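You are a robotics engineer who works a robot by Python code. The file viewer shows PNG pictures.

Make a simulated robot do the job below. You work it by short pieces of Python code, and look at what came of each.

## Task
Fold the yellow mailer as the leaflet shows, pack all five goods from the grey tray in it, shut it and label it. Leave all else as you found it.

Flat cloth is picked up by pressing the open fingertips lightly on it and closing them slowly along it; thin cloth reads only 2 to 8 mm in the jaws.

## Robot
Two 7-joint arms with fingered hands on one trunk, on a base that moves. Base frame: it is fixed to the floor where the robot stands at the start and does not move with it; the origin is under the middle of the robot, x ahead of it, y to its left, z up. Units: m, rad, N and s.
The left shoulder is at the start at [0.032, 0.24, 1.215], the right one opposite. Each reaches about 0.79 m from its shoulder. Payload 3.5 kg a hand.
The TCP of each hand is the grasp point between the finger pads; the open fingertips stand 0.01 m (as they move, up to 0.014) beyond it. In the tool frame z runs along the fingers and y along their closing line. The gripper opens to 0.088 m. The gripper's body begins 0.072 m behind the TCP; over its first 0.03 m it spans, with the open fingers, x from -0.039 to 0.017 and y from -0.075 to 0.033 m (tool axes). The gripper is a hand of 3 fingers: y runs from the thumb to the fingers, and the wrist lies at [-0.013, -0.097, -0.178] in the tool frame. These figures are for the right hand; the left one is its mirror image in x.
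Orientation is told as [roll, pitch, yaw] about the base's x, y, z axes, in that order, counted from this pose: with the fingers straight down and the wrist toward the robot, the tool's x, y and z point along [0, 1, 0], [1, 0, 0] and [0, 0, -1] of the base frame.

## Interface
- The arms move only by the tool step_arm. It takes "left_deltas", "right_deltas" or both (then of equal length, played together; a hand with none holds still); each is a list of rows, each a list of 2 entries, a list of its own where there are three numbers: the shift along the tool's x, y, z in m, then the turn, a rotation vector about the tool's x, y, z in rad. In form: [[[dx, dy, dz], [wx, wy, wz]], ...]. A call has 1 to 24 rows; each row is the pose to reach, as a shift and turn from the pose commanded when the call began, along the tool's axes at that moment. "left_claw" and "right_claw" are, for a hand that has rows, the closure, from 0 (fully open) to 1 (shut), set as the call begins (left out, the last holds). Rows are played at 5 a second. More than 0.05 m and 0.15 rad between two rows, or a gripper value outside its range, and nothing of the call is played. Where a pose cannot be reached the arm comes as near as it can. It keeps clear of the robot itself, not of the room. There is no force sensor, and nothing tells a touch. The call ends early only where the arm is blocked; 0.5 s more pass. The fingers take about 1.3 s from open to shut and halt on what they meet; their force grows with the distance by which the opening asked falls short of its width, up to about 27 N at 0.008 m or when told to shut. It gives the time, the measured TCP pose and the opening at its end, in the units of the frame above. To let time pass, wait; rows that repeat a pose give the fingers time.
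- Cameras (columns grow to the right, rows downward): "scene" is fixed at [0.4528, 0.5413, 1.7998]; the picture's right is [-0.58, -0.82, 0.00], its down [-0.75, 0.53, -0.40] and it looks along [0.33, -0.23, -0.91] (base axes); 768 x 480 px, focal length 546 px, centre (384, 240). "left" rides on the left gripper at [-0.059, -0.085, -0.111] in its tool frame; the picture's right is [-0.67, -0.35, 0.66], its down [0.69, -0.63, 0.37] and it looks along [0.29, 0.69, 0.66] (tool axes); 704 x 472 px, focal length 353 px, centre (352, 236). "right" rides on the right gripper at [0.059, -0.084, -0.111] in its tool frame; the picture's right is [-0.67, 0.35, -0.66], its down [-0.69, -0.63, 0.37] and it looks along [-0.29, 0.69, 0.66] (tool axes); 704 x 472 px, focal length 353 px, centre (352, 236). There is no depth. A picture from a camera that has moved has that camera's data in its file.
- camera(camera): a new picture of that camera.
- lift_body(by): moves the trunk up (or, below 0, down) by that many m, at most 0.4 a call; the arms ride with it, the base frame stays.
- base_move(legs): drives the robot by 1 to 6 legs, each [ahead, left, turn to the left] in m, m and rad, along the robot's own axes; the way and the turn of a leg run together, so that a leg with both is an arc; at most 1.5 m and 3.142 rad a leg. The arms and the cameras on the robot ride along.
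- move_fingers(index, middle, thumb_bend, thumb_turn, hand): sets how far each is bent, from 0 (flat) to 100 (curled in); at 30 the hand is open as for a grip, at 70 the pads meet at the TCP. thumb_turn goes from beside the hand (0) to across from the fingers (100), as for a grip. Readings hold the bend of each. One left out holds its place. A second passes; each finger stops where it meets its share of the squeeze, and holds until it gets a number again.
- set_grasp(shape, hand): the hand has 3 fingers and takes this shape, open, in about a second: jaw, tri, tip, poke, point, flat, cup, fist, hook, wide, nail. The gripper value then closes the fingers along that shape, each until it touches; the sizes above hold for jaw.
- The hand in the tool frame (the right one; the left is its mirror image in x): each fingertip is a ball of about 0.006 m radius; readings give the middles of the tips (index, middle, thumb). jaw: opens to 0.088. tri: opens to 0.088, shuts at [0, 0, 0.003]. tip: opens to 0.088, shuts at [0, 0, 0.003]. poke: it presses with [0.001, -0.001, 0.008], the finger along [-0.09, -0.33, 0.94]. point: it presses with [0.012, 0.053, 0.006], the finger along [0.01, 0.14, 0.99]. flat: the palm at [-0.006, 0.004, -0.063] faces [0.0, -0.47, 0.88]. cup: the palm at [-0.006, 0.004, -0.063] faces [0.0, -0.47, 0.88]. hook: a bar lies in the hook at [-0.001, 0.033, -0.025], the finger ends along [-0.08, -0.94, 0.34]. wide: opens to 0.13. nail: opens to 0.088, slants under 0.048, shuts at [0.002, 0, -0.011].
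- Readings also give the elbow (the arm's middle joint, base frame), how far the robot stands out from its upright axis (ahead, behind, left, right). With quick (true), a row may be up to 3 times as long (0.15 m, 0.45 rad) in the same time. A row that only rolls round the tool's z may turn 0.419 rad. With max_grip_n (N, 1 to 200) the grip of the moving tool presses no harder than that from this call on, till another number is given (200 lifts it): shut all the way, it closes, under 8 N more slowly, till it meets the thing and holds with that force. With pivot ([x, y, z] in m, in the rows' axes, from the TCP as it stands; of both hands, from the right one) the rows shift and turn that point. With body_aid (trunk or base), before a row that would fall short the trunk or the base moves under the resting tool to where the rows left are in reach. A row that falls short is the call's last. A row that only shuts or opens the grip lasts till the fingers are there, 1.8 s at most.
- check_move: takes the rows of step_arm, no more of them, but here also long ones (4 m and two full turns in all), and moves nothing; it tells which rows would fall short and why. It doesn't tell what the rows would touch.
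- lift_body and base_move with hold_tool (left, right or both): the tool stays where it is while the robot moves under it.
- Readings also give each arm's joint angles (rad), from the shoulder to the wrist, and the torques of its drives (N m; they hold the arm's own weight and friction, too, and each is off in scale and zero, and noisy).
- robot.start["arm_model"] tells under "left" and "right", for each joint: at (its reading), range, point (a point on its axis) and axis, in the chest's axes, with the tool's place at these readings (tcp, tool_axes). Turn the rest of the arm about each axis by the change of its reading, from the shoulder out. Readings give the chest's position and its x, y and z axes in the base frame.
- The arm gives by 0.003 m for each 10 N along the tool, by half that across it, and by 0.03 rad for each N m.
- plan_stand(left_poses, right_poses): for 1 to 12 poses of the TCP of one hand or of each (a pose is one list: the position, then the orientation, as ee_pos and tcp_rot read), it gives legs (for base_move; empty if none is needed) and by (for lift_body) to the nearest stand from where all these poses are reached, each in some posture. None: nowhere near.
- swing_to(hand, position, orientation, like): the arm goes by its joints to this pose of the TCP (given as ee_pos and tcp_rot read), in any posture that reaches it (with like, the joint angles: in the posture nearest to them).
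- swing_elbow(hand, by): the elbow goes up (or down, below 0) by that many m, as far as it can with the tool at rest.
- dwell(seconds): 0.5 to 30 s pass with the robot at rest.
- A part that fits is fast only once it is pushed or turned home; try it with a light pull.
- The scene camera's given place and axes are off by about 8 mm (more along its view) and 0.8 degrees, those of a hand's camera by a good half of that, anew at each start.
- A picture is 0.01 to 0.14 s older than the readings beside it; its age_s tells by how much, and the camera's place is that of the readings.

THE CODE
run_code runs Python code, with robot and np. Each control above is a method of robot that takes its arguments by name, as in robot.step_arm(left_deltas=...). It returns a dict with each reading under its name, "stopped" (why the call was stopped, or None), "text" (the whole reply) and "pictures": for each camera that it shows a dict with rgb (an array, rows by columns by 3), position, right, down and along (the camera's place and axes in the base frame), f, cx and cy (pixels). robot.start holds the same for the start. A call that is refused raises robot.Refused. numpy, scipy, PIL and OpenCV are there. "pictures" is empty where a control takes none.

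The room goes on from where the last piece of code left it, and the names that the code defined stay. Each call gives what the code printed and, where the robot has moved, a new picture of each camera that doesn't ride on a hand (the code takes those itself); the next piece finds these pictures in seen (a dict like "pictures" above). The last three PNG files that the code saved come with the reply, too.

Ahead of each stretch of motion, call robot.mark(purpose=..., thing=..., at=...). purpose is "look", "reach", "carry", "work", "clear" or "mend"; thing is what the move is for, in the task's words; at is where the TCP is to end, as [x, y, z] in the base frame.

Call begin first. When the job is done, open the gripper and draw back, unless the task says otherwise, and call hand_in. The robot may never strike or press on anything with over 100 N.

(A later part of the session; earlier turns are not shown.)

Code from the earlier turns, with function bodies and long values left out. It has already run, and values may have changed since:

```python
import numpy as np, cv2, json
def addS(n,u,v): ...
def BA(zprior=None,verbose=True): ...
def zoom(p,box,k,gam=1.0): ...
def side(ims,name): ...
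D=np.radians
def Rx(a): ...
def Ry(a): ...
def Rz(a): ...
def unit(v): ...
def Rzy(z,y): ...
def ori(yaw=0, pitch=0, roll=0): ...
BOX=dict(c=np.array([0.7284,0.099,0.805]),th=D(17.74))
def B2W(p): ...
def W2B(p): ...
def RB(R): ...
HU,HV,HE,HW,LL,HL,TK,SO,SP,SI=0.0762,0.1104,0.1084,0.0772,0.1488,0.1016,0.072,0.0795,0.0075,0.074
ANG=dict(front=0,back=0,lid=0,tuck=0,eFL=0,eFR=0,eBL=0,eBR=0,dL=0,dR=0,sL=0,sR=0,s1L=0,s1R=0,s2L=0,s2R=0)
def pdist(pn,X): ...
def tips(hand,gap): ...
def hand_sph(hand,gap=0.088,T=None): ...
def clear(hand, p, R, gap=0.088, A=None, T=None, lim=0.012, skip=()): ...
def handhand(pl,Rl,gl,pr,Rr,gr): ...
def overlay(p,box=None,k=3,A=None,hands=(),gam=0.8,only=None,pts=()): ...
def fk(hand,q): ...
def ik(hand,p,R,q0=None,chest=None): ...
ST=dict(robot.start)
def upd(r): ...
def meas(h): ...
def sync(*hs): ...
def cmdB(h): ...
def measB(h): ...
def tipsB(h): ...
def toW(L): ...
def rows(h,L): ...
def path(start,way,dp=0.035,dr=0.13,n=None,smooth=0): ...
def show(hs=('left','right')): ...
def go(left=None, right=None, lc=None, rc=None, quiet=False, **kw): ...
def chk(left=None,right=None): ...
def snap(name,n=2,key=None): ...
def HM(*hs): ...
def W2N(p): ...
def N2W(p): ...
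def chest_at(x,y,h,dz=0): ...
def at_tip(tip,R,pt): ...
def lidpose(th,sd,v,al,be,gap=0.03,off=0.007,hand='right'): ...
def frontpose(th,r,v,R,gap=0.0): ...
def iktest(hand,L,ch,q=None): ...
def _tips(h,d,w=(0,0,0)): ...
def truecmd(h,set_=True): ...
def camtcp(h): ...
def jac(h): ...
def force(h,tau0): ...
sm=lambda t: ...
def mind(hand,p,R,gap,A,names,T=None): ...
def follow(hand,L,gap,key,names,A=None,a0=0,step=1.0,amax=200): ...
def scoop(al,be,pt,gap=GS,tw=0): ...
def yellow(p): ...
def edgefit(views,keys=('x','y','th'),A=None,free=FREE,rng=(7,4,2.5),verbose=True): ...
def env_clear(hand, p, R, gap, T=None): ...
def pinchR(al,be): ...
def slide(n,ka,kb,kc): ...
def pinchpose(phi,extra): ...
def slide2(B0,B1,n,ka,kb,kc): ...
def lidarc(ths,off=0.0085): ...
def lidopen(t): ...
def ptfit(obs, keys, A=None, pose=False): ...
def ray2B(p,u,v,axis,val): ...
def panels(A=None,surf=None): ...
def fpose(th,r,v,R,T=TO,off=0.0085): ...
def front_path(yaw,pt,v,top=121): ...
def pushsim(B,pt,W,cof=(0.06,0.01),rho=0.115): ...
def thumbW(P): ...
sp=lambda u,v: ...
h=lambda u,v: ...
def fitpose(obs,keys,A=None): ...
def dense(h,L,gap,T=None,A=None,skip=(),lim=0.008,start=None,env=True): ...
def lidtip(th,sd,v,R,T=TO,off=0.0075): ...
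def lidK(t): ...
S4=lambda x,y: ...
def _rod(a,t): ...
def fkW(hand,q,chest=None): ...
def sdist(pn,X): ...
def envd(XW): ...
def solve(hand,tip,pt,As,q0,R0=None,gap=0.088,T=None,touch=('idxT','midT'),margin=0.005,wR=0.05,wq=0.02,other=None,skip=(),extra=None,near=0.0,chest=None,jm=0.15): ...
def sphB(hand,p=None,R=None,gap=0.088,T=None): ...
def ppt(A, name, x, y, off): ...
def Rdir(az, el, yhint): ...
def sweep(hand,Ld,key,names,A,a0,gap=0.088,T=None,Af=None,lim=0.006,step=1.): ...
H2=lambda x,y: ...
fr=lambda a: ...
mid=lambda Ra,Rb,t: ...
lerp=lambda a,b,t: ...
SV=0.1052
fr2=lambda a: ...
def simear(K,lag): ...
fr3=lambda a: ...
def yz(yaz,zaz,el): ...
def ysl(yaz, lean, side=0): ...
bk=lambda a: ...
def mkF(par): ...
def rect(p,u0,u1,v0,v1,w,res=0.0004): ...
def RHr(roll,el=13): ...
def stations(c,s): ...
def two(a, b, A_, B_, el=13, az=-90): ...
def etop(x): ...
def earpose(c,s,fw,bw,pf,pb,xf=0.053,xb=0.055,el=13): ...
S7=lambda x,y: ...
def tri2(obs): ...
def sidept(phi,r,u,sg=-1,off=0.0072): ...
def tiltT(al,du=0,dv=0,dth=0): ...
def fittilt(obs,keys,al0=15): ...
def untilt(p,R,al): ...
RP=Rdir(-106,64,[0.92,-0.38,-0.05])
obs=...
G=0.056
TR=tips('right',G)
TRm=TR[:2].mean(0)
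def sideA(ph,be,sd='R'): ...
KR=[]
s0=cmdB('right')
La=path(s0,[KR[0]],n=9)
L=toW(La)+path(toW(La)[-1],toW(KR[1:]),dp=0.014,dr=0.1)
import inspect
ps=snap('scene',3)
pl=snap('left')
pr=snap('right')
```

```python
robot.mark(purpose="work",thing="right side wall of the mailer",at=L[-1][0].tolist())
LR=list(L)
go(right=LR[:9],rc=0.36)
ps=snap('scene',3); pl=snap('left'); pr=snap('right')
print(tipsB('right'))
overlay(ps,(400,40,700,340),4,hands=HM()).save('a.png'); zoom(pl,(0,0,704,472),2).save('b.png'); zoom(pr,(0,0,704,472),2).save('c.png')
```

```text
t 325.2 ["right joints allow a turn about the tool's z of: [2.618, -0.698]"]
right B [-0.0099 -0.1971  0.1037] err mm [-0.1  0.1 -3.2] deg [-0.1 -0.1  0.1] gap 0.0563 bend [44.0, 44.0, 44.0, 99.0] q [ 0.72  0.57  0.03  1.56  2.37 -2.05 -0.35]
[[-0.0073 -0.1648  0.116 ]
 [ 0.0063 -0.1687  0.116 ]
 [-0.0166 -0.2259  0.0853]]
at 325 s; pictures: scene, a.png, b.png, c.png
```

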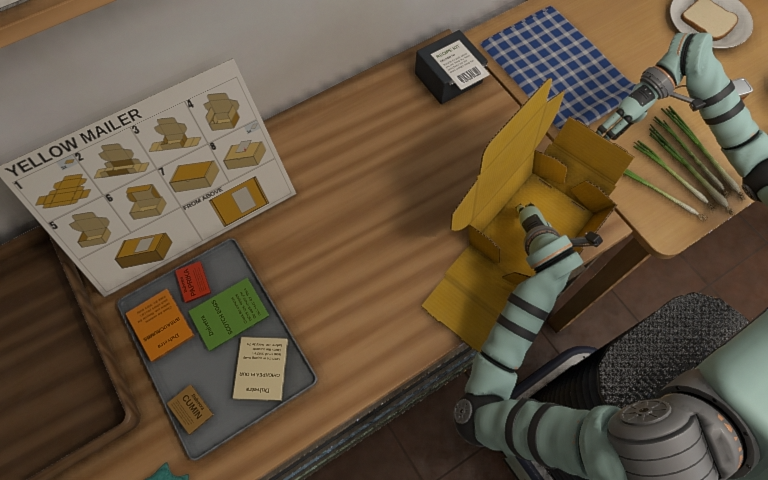

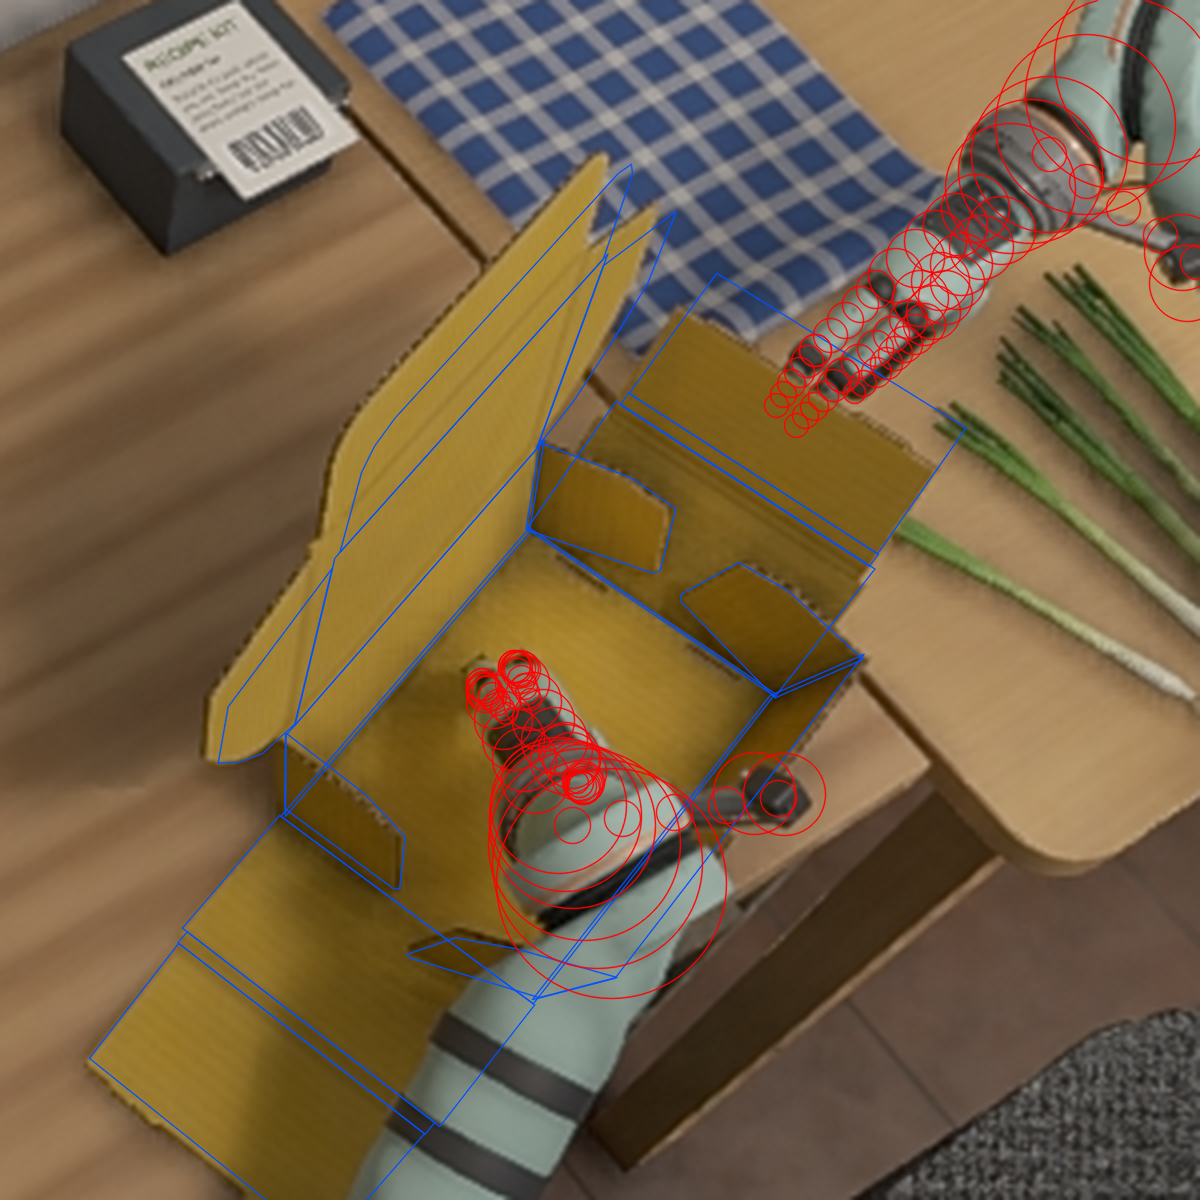

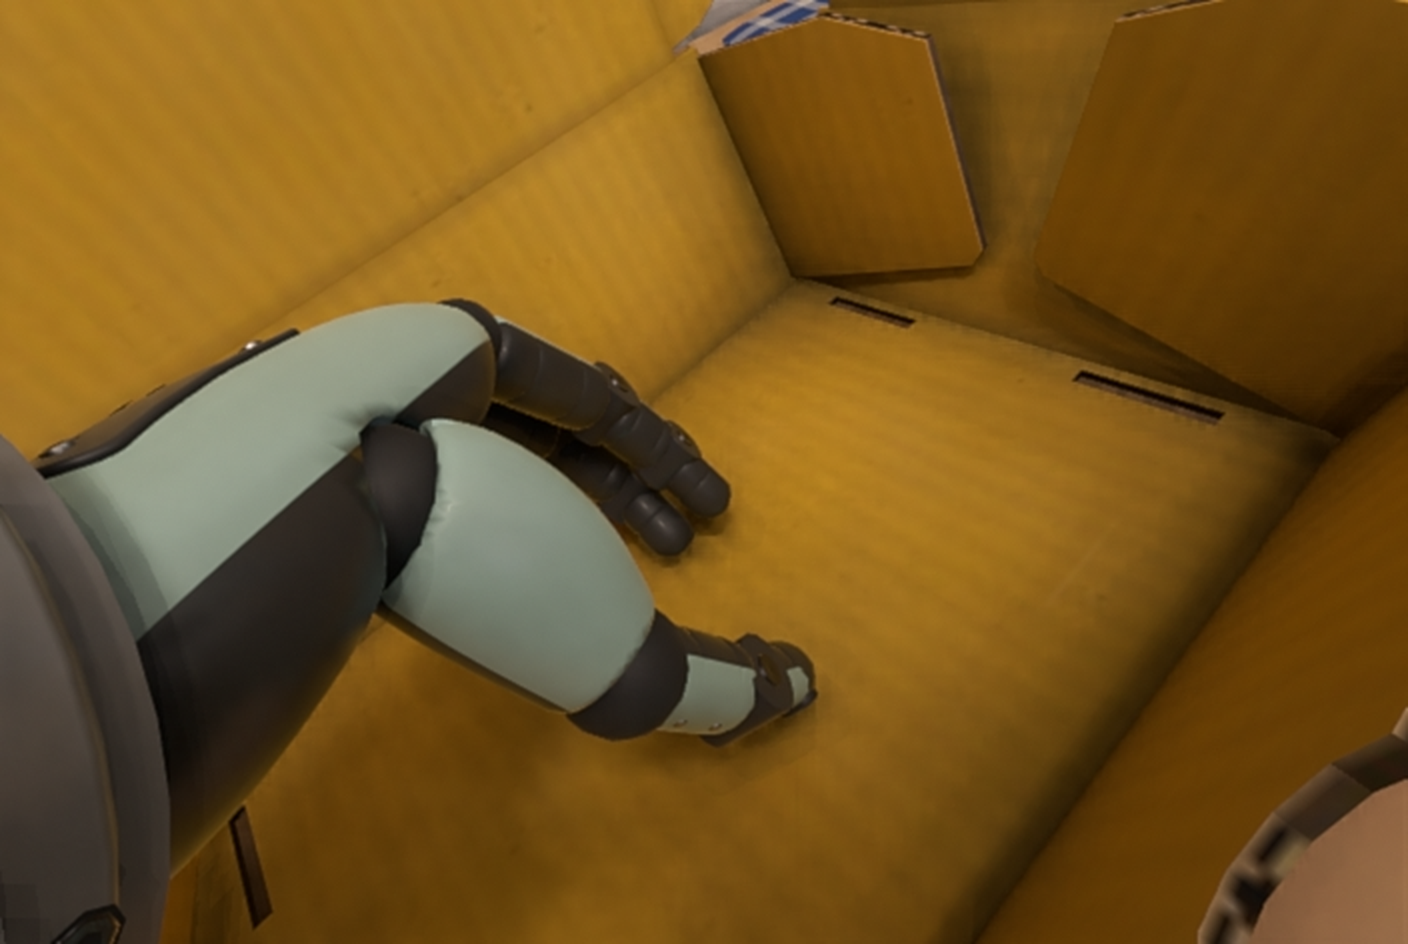

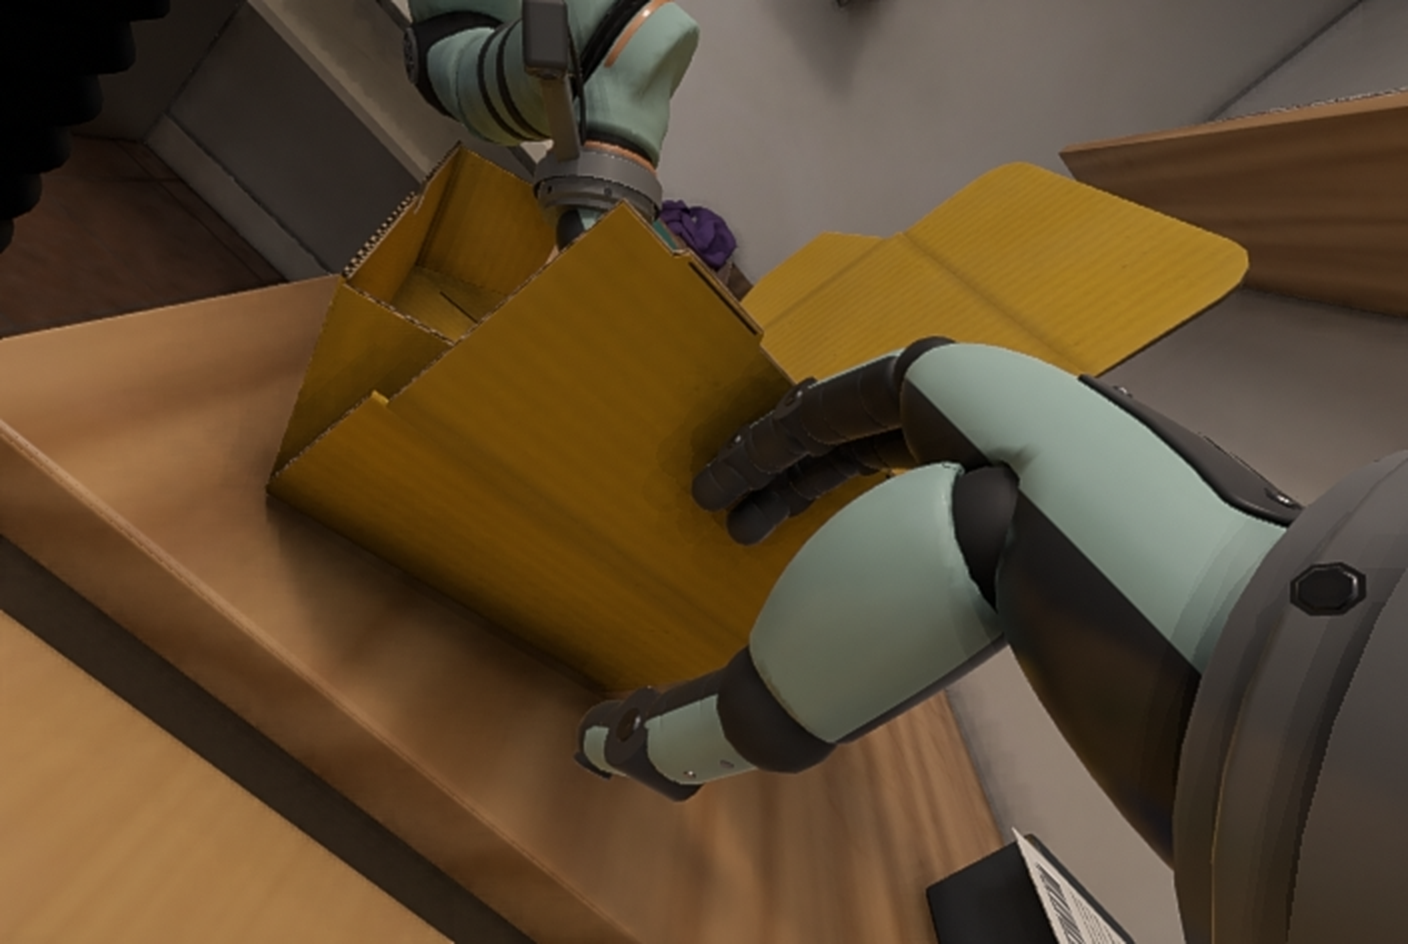

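```python
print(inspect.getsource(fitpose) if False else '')
A=ptfit([(pr,'s2R',(SI,-.070),H2(625,202)),(pr,'sR',(SO,-.077),H2(374,393)),(pr,'front',(HW,-HE),H2(343,275)),(pr,'sR',(0,-.077),H2(267,492)),
 (ps,'s2R',(SI,.070),S4(677,309)),(ps,'s2R',(SI,-.070),S4(934,468)),(ps,'dR',(.068,.117),S4(655,206)),(ps,'tuck',(.067,-.09),S4(604,155)),(ps,'dL',(.068,.065),S4(207,757)),
 (pl,'back',(HW,-HE),H2(698,55)),(pl,'eBR',(.0725,.060),H2(927,38)),(pl,'eFR',(.0725,.060),H2(1116,18))],['sR','s1R','front','back','lid','eBR','eFR'],pose=True)
overlay(ps,(400,40,700,340),4,A=A).save('a.png'); overlay(pl,None,2,A=A).save('b.png'); overlay(pr,None,2,A=A).save('c.png')
```

```text
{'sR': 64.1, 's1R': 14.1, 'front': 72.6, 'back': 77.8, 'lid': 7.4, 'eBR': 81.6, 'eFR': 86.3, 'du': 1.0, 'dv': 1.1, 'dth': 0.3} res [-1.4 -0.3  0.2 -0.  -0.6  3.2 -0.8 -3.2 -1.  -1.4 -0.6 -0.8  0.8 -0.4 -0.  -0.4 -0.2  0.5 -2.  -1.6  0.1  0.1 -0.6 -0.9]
at 325 s; pictures: a.png, b.png, c.png
```

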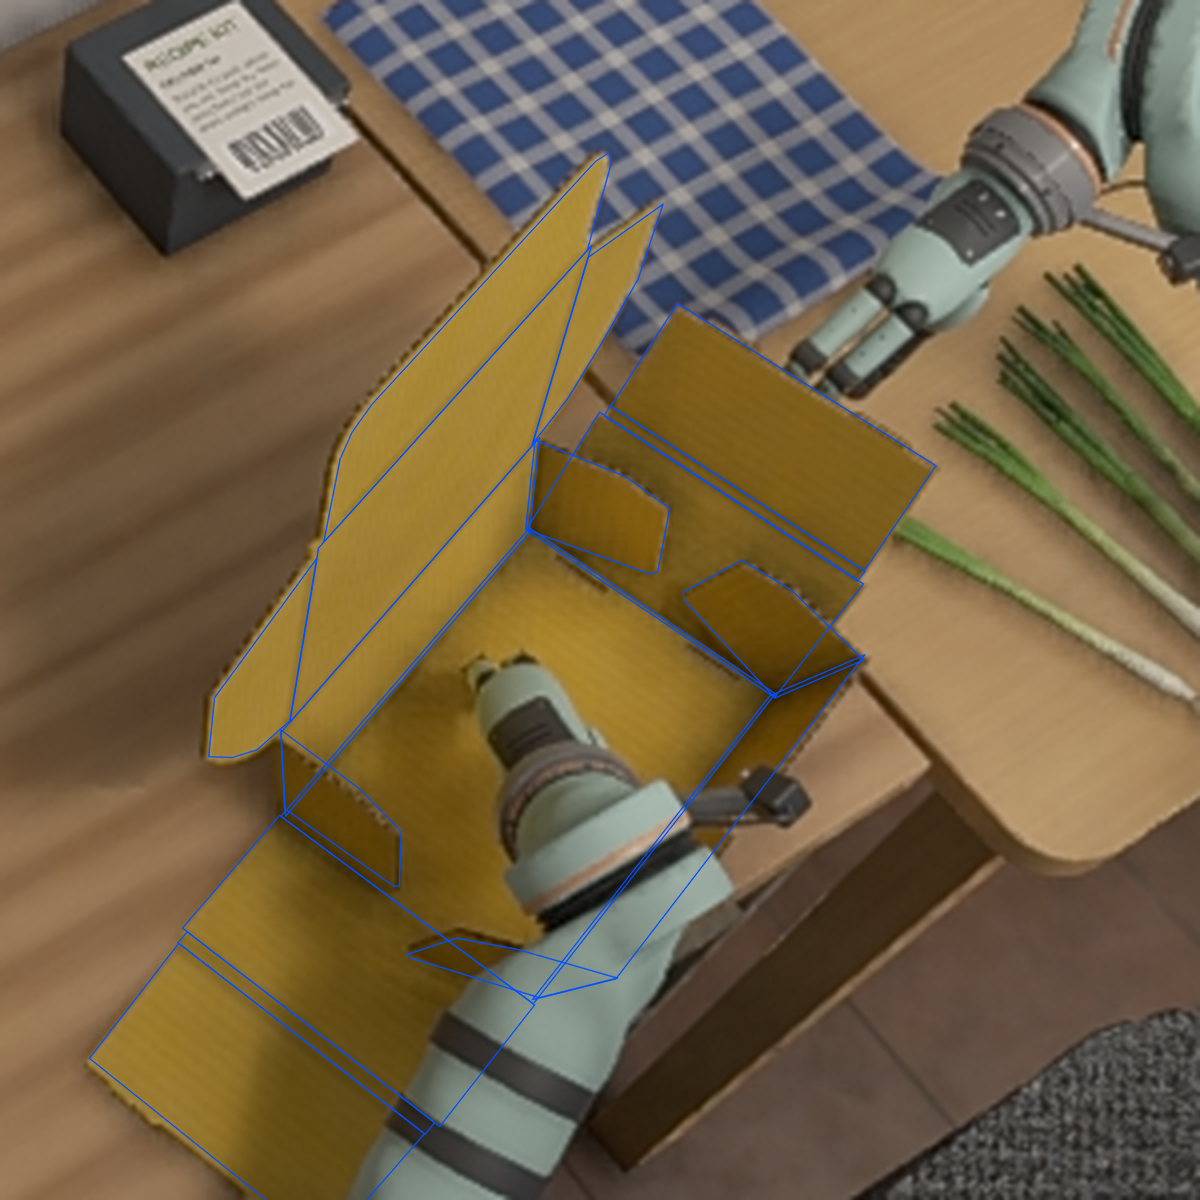

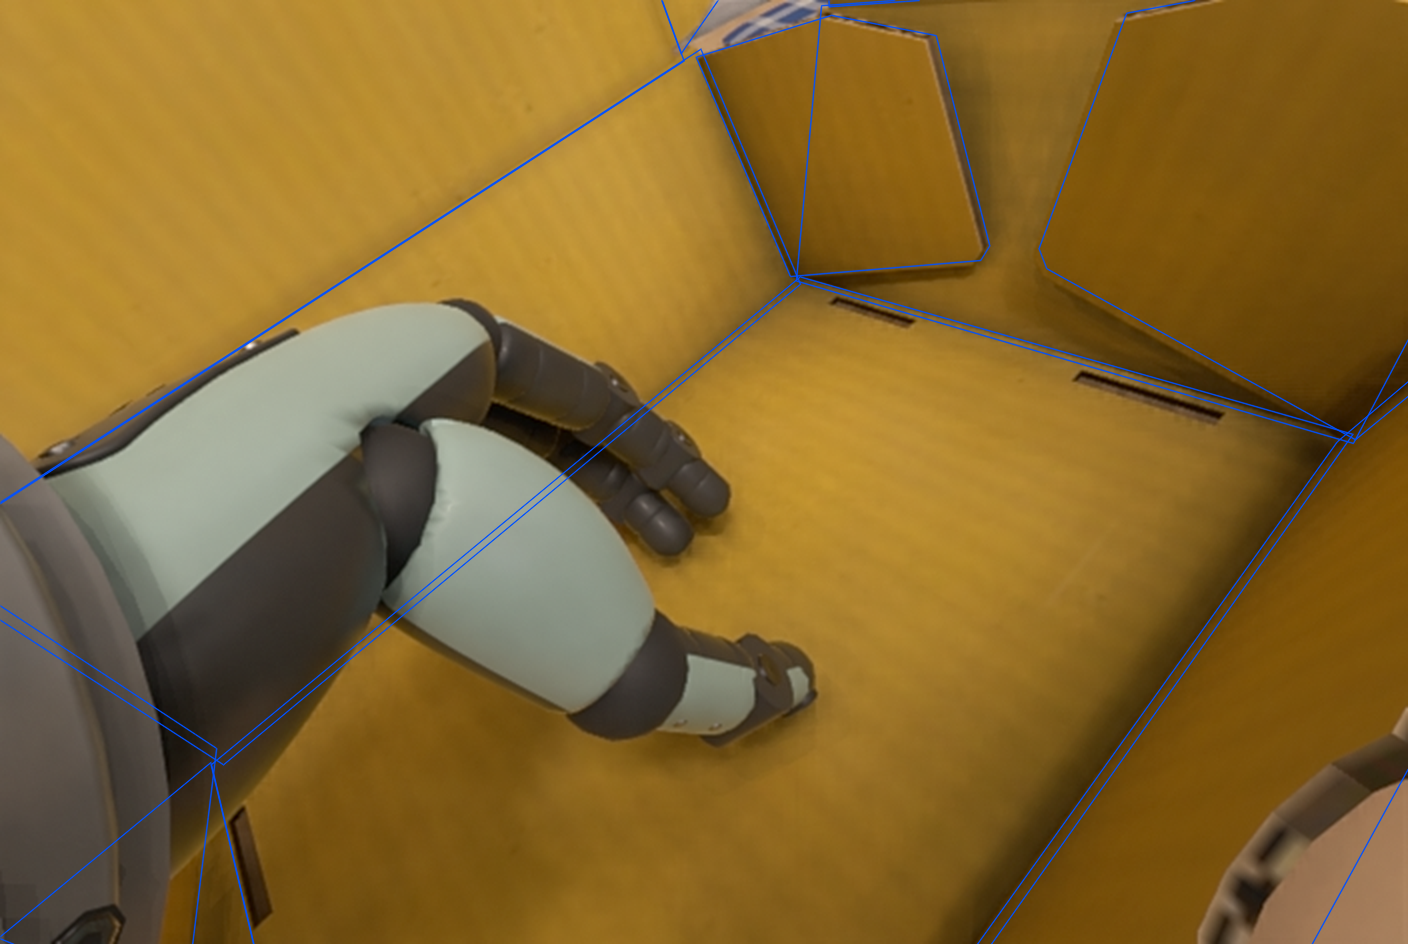

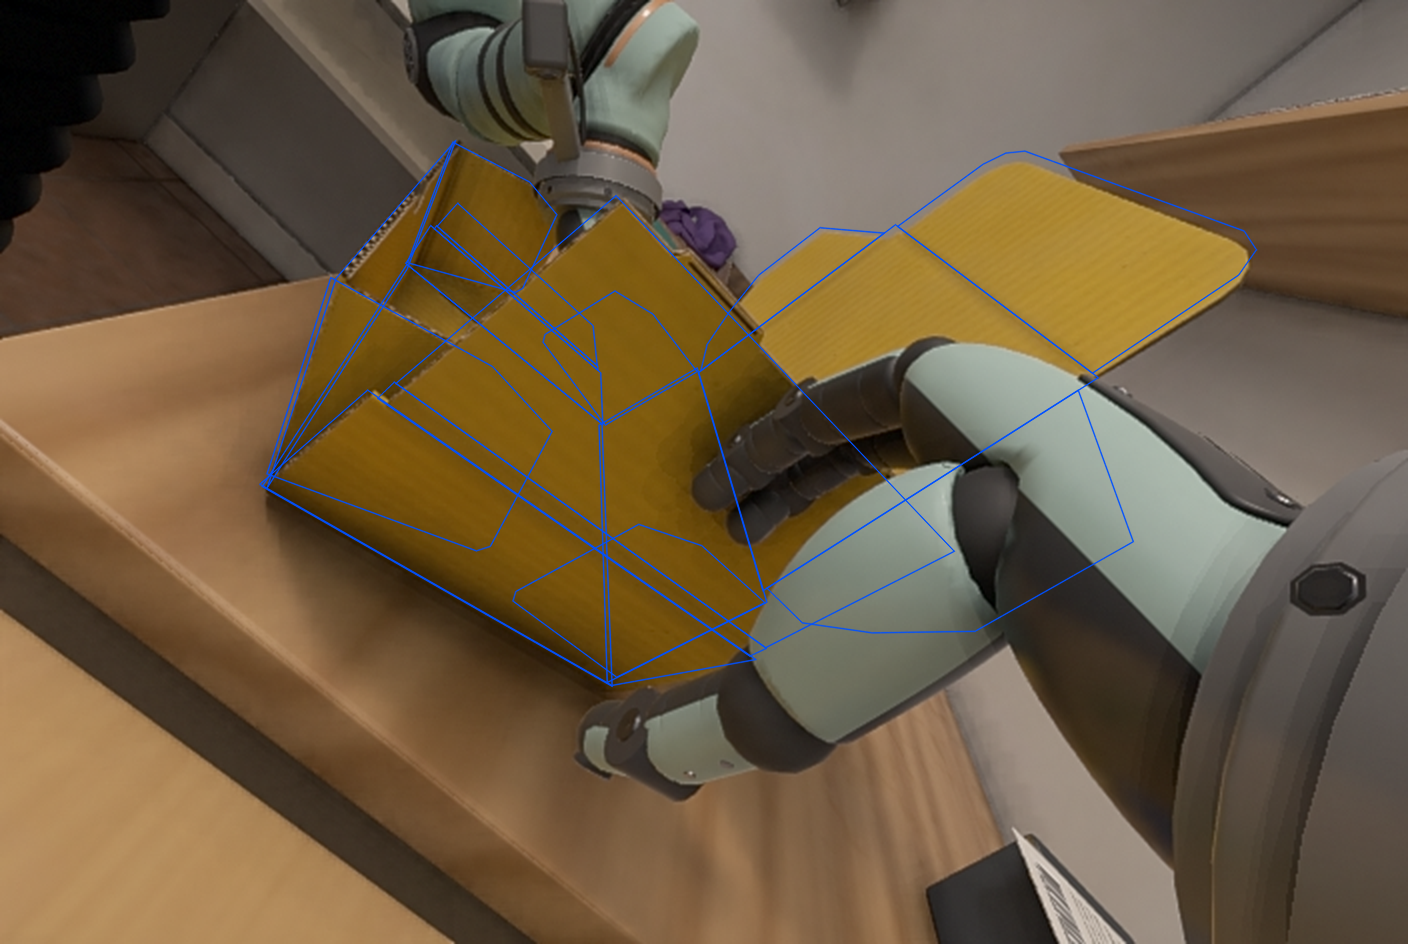

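```python
ANG.update(A); BOX['c']=B2W([0.001,0.0011,0]); BOX['th']+=D(0.3)
pL,RL=measB('left'); TLm=ST['left_fingertips']
for ph,be in ((75,15),(90,20),(91,40),(91,68),(91,90)):
    a=sideA(ph,be,'R'); print(ph,be,a,clear('left',pL,RL,A=a,T=TLm,lim=0.03,skip=('base',)))
for p,R in LR[9:]:
    pb=W2B(p); Rb=Rz(-BOX['th'])@R; print(np.round(pb,3),np.round(pb+tips('right',0.056)@Rb.T,3).tolist(),handhand(pL,RL,0.038,pb,Rb,0.056))
print(np.round(RL,2), np.round(RP,2))
```

```text
75 15 {'sR': 75, 's1R': 11.25, 's2R': 3.75} {'eFL': ('wrist', 22)}
90 20 {'sR': 90, 's1R': 15.0, 's2R': 5.0} {'eFL': ('wrist', 22)}
91 40 {'sR': 91, 's1R': 30.0, 's2R': 10.0} {'eFL': ('wrist', 22)}
91 68 {'sR': 91, 's1R': 51.0, 's2R': 17.0} {'eFL': ('wrist', 22)}
91 90 {'sR': 91, 's1R': 67.5, 's2R': 22.5} {'eFL': ('wrist', 22), 's2R': ('idx', 22)}
[-0.011 -0.186  0.112] [[-0.009, -0.154, 0.124], [0.005, -0.157, 0.124], [-0.017, -0.215, 0.095]] ('idx', 'idxT', 153)
[-0.009 -0.174  0.116] [[-0.009, -0.142, 0.128], [0.005, -0.144, 0.128], [-0.014, -0.203, 0.1]] ('idx', 'midT', 144)
[-0.008 -0.161  0.12 ] [[-0.009, -0.129, 0.132], [0.006, -0.131, 0.132], [-0.012, -0.191, 0.103]] ('idx', 'midT', 134)
[-0.007 -0.148  0.122] [[-0.009, -0.116, 0.133], [0.006, -0.117, 0.133], [-0.01, -0.178, 0.106]] ('idx', 'midT', 122)
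[-0.006 -0.135  0.124] [[-0.009, -0.103, 0.135], [0.006, -0.104, 0.135], [-0.008, -0.166, 0.108]] ('idx', 'midT', 111)
[-0.005 -0.122  0.122] [[-0.009, -0.09, 0.132], [0.006, -0.09, 0.132], [-0.007, -0.153, 0.107]] ('idx', 'midT', 98)
[-0.005 -0.11   0.118] [[-0.009, -0.077, 0.128], [0.006, -0.077, 0.128], [-0.006, -0.141, 0.104]] ('idx', 'midT', 84)
[-0.004 -0.099  0.111] [[-0.009, -0.065, 0.119], [0.006, -0.066, 0.119], [-0.005, -0.13, 0.099]] ('idx', 'midT', 70)
[-0.004 -0.09   0.102] [[-0.009, -0.056, 0.108], [0.006, -0.056, 0.108], [-0.004, -0.122, 0.09]] ('idx', 'midT', 57)
[[ 0.35  0.93 -0.11]
 [ 0.83 -0.36 -0.43]
 [-0.44  0.06 -0.9 ]] [[ 0.32  0.94 -0.12]
 [ 0.84 -0.34 -0.42]
 [-0.44  0.03 -0.9 ]]
at 325 s; pictures: none, as the robot has not moved
```

```python
go(right=LR[9:])
ps=snap('scene',3); pl=snap('left'); pr=snap('right')
print(tipsB('right'))
A=sideA(91,68,'R')
overlay(ps,(400,40,700,340),4,A=A).save('a.png'); zoom(pl,(0,0,704,472),2).save('b.png'); zoom(pr,(0,0,704,472),2).save('c.png')
```

```text
t 327.6 ["right joints allow a turn about the tool's z of: [2.443, -0.873]"]
right B [-0.0028 -0.0909  0.0998] err mm [ 1.2 -1.  -1.9] deg [-0.2 -0.1  0. ] gap 0.0566 bend [44.0, 45.0, 44.0, 99.0] q [ 0.89  0.45 -0.25  1.59  2.27 -2.08 -0.27]
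[[-0.0072 -0.0564  0.1063]
 [ 0.0081 -0.0574  0.1057]
 [-0.0025 -0.1232  0.0868]]
at 328 s; pictures: scene, a.png, b.png, c.png
```

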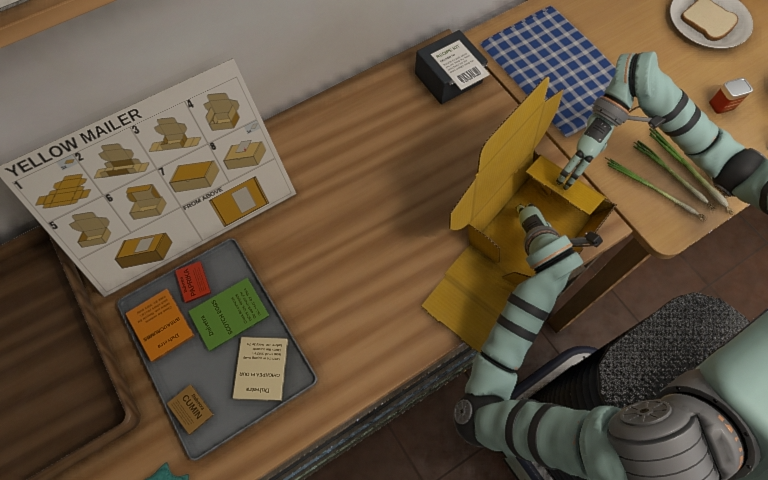

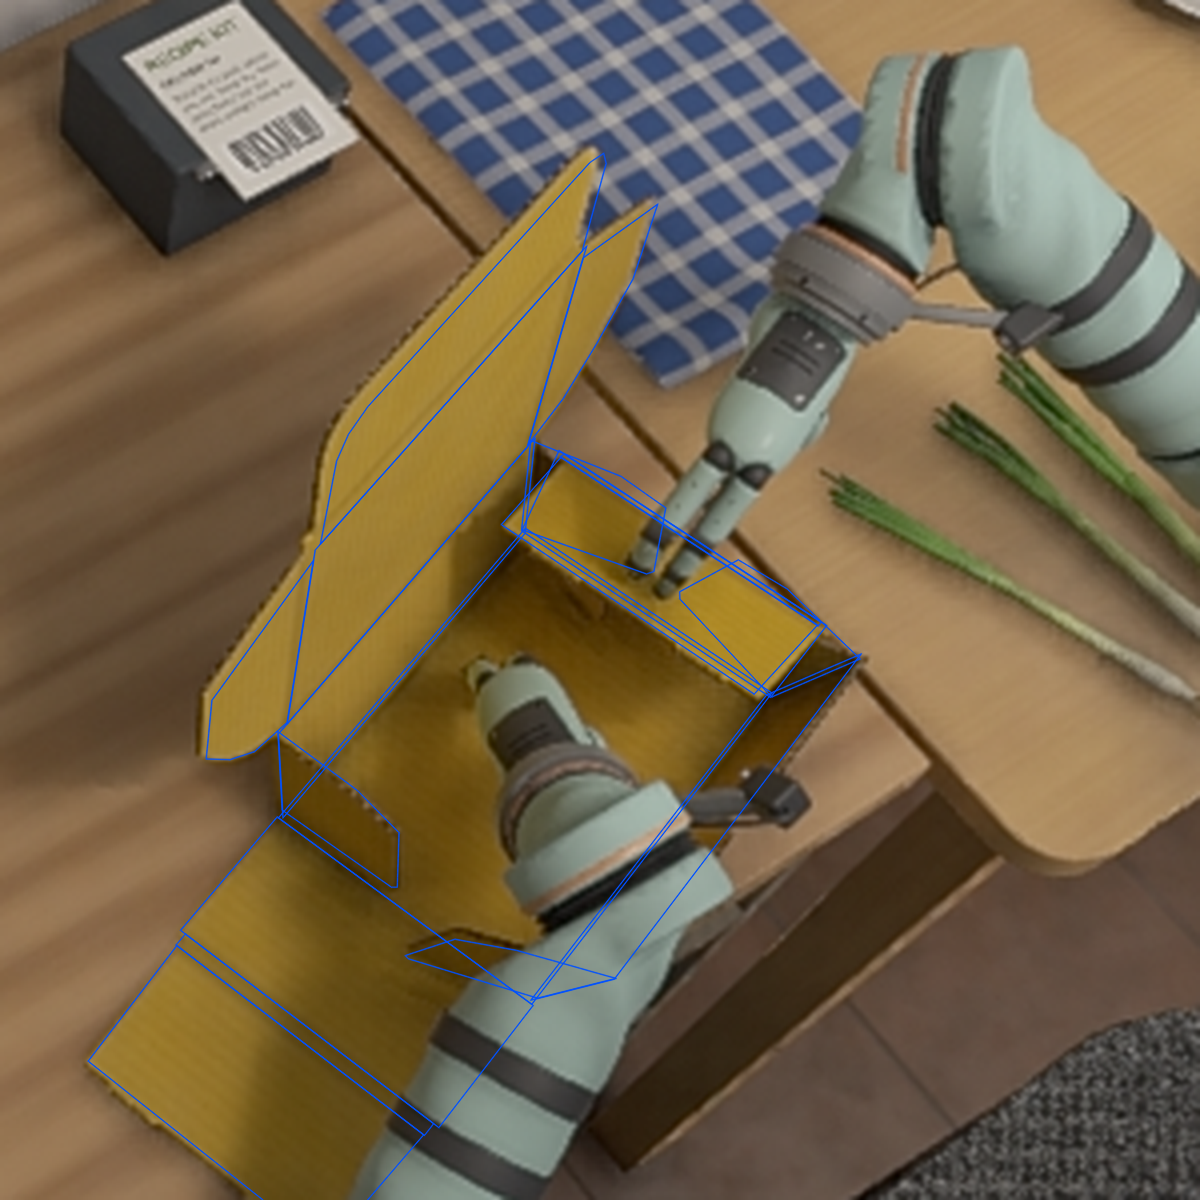

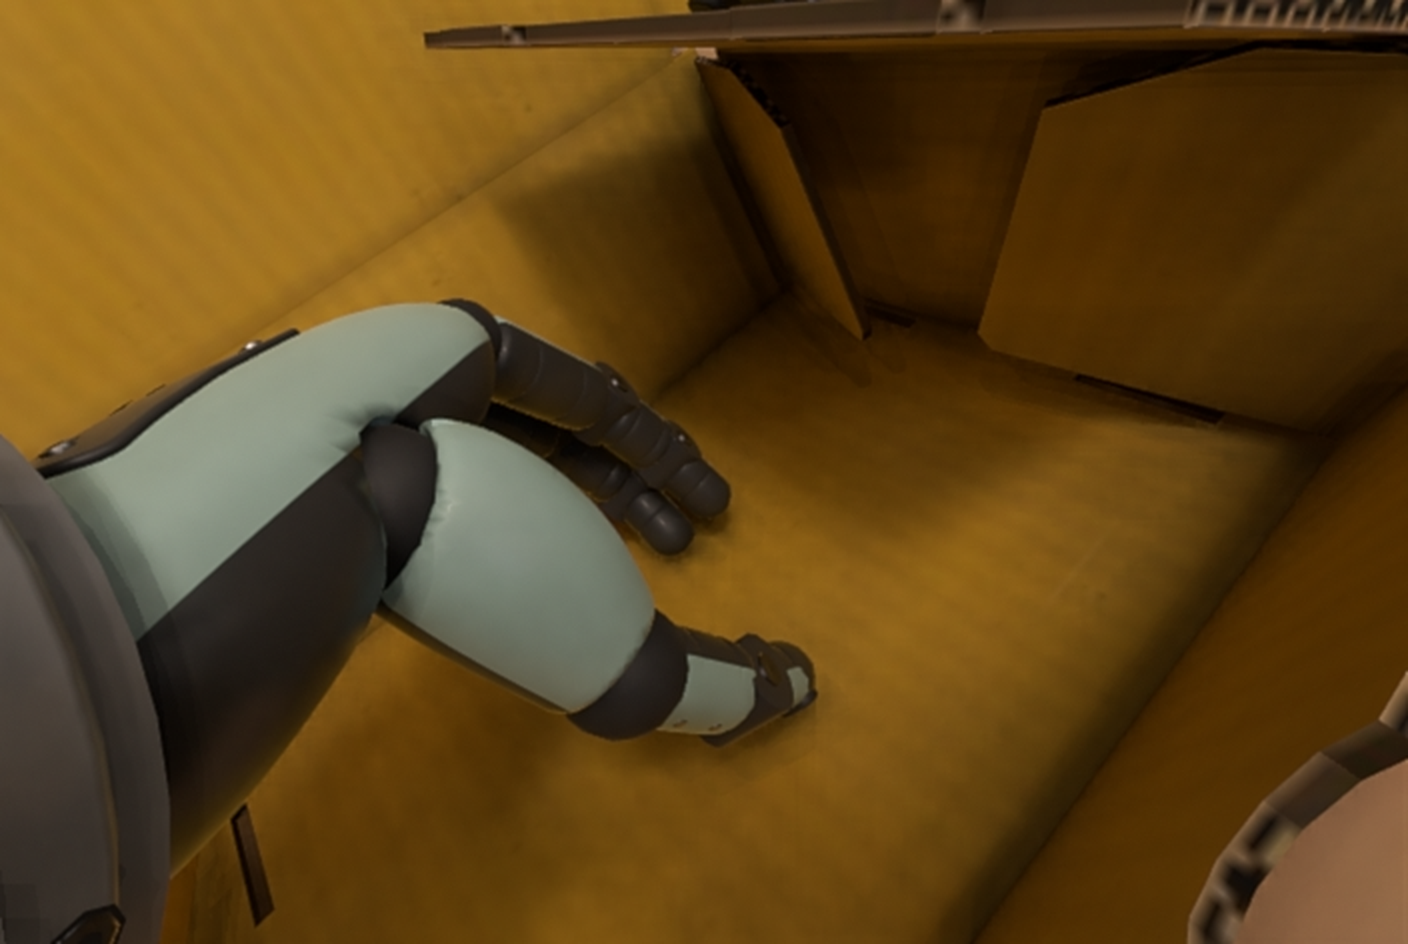

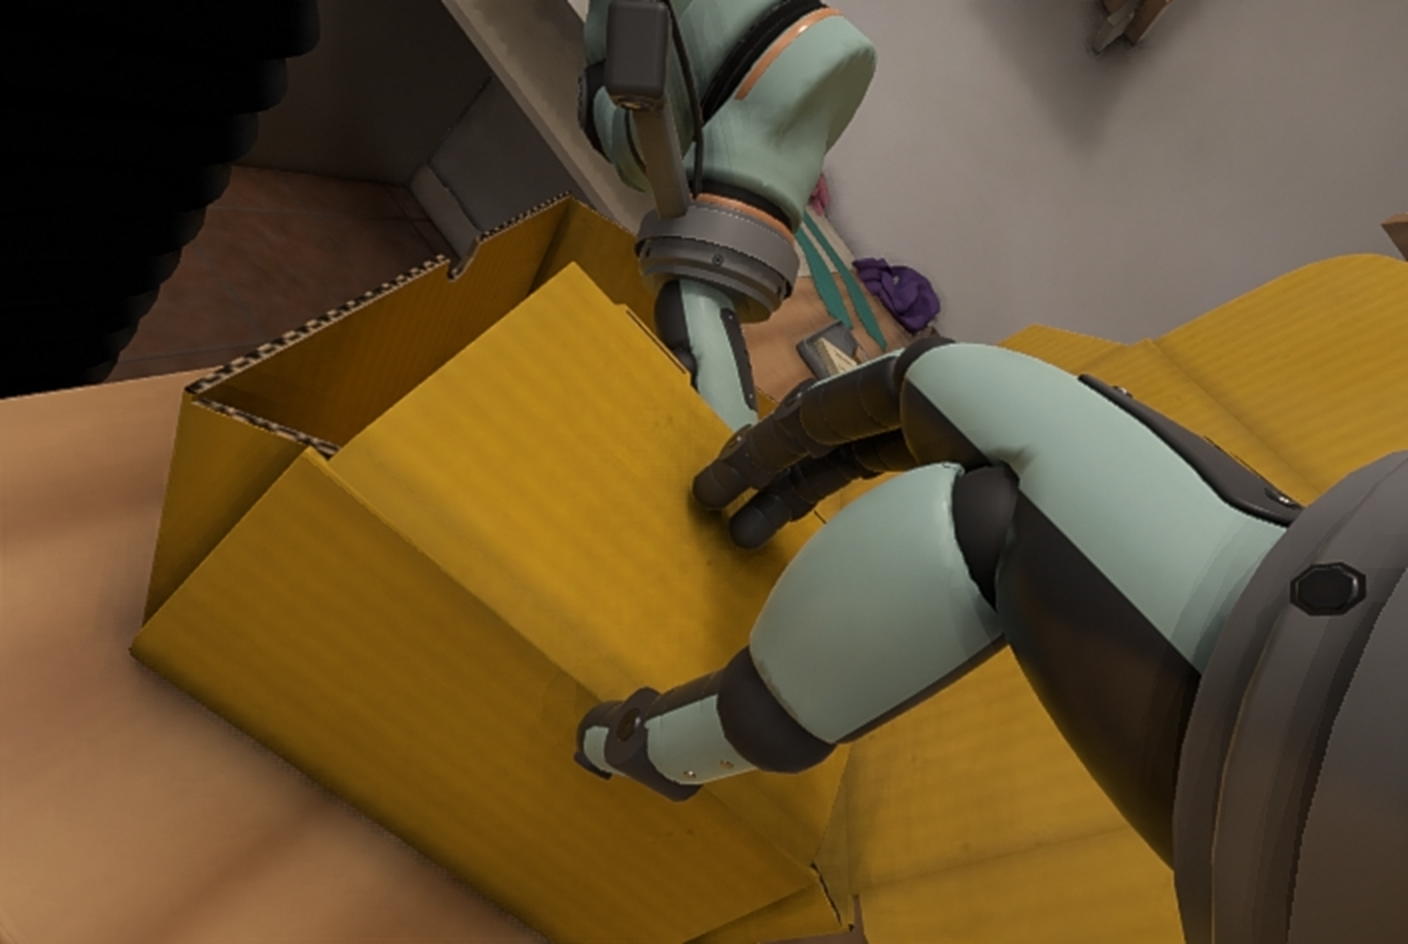

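```python
ANG.update(sideA(91,68,'R'))
A=ptfit([(pr,'s2R',(SI,-.070),H2(575,262)),(pr,'sR',(SO,-.077),H2(308,447)),(pr,'front',(HW,-HE),H2(190,393)),(pr,'front',(HW,HE),H2(570,196)),(pr,'sR',(0,-.077),H2(131,652)),(pr,'sR',(SO,.077),H2(818,877)),
 (ps,'s2R',(SI,.070),S4(503,524)),(ps,'s2R',(SI,-.070),S4(762,697)),(ps,'tuck',(.067,-.09),S4(594,148)),(ps,'dL',(.068,.065),S4(200,755)),(ps,'front',(HW,-HE),S4(862,656)),
 (pl,'back',(HW,-HE),H2(696,58)),(pl,'eBR',(.0725,.060),H2(782,126)),(pl,'eBR',(.069,.004),H2(864,339)),(pl,'eFR',(.0725,.060),H2(1044,109)),(pl,'eFR',(.0725,.008),H2(979,332)),(pl,'s2R',(SI,.070),H2(425,47))],['sR','s1R','s2R','front','back','lid','eBR','eFR'],pose=True)
overlay(ps,(400,40,700,340),4,A=A).save('a.png'); overlay(pl,None,2,A=A,gam=0.6).save('b.png'); overlay(pr,None,2,A=A).save('c.png')
```

```text
{'sR': 93.9, 's1R': 46.7, 's2R': 16.9, 'front': 72.9, 'back': 76.4, 'lid': 7.9, 'eBR': 113.7, 'eFR': 108.5, 'du': 0.8, 'dv': 1.4, 'dth': -1.0} res [-5.3  3.  -1.4 -0.4 -5.   1.1 -0.1  0.5 -0.1 -4.1 -0.2 -0.5 -1.3  0.8 -3.4  1.   0.3  0.1 -1.3 -1.2 -0.7  0.8 -0.9 -2.8  0.1  0.   0.1  0.3 -0.7
 -0.4 -2.1 -0.2 -0.6 -1.6]
at 328 s; pictures: a.png, b.png, c.png
```

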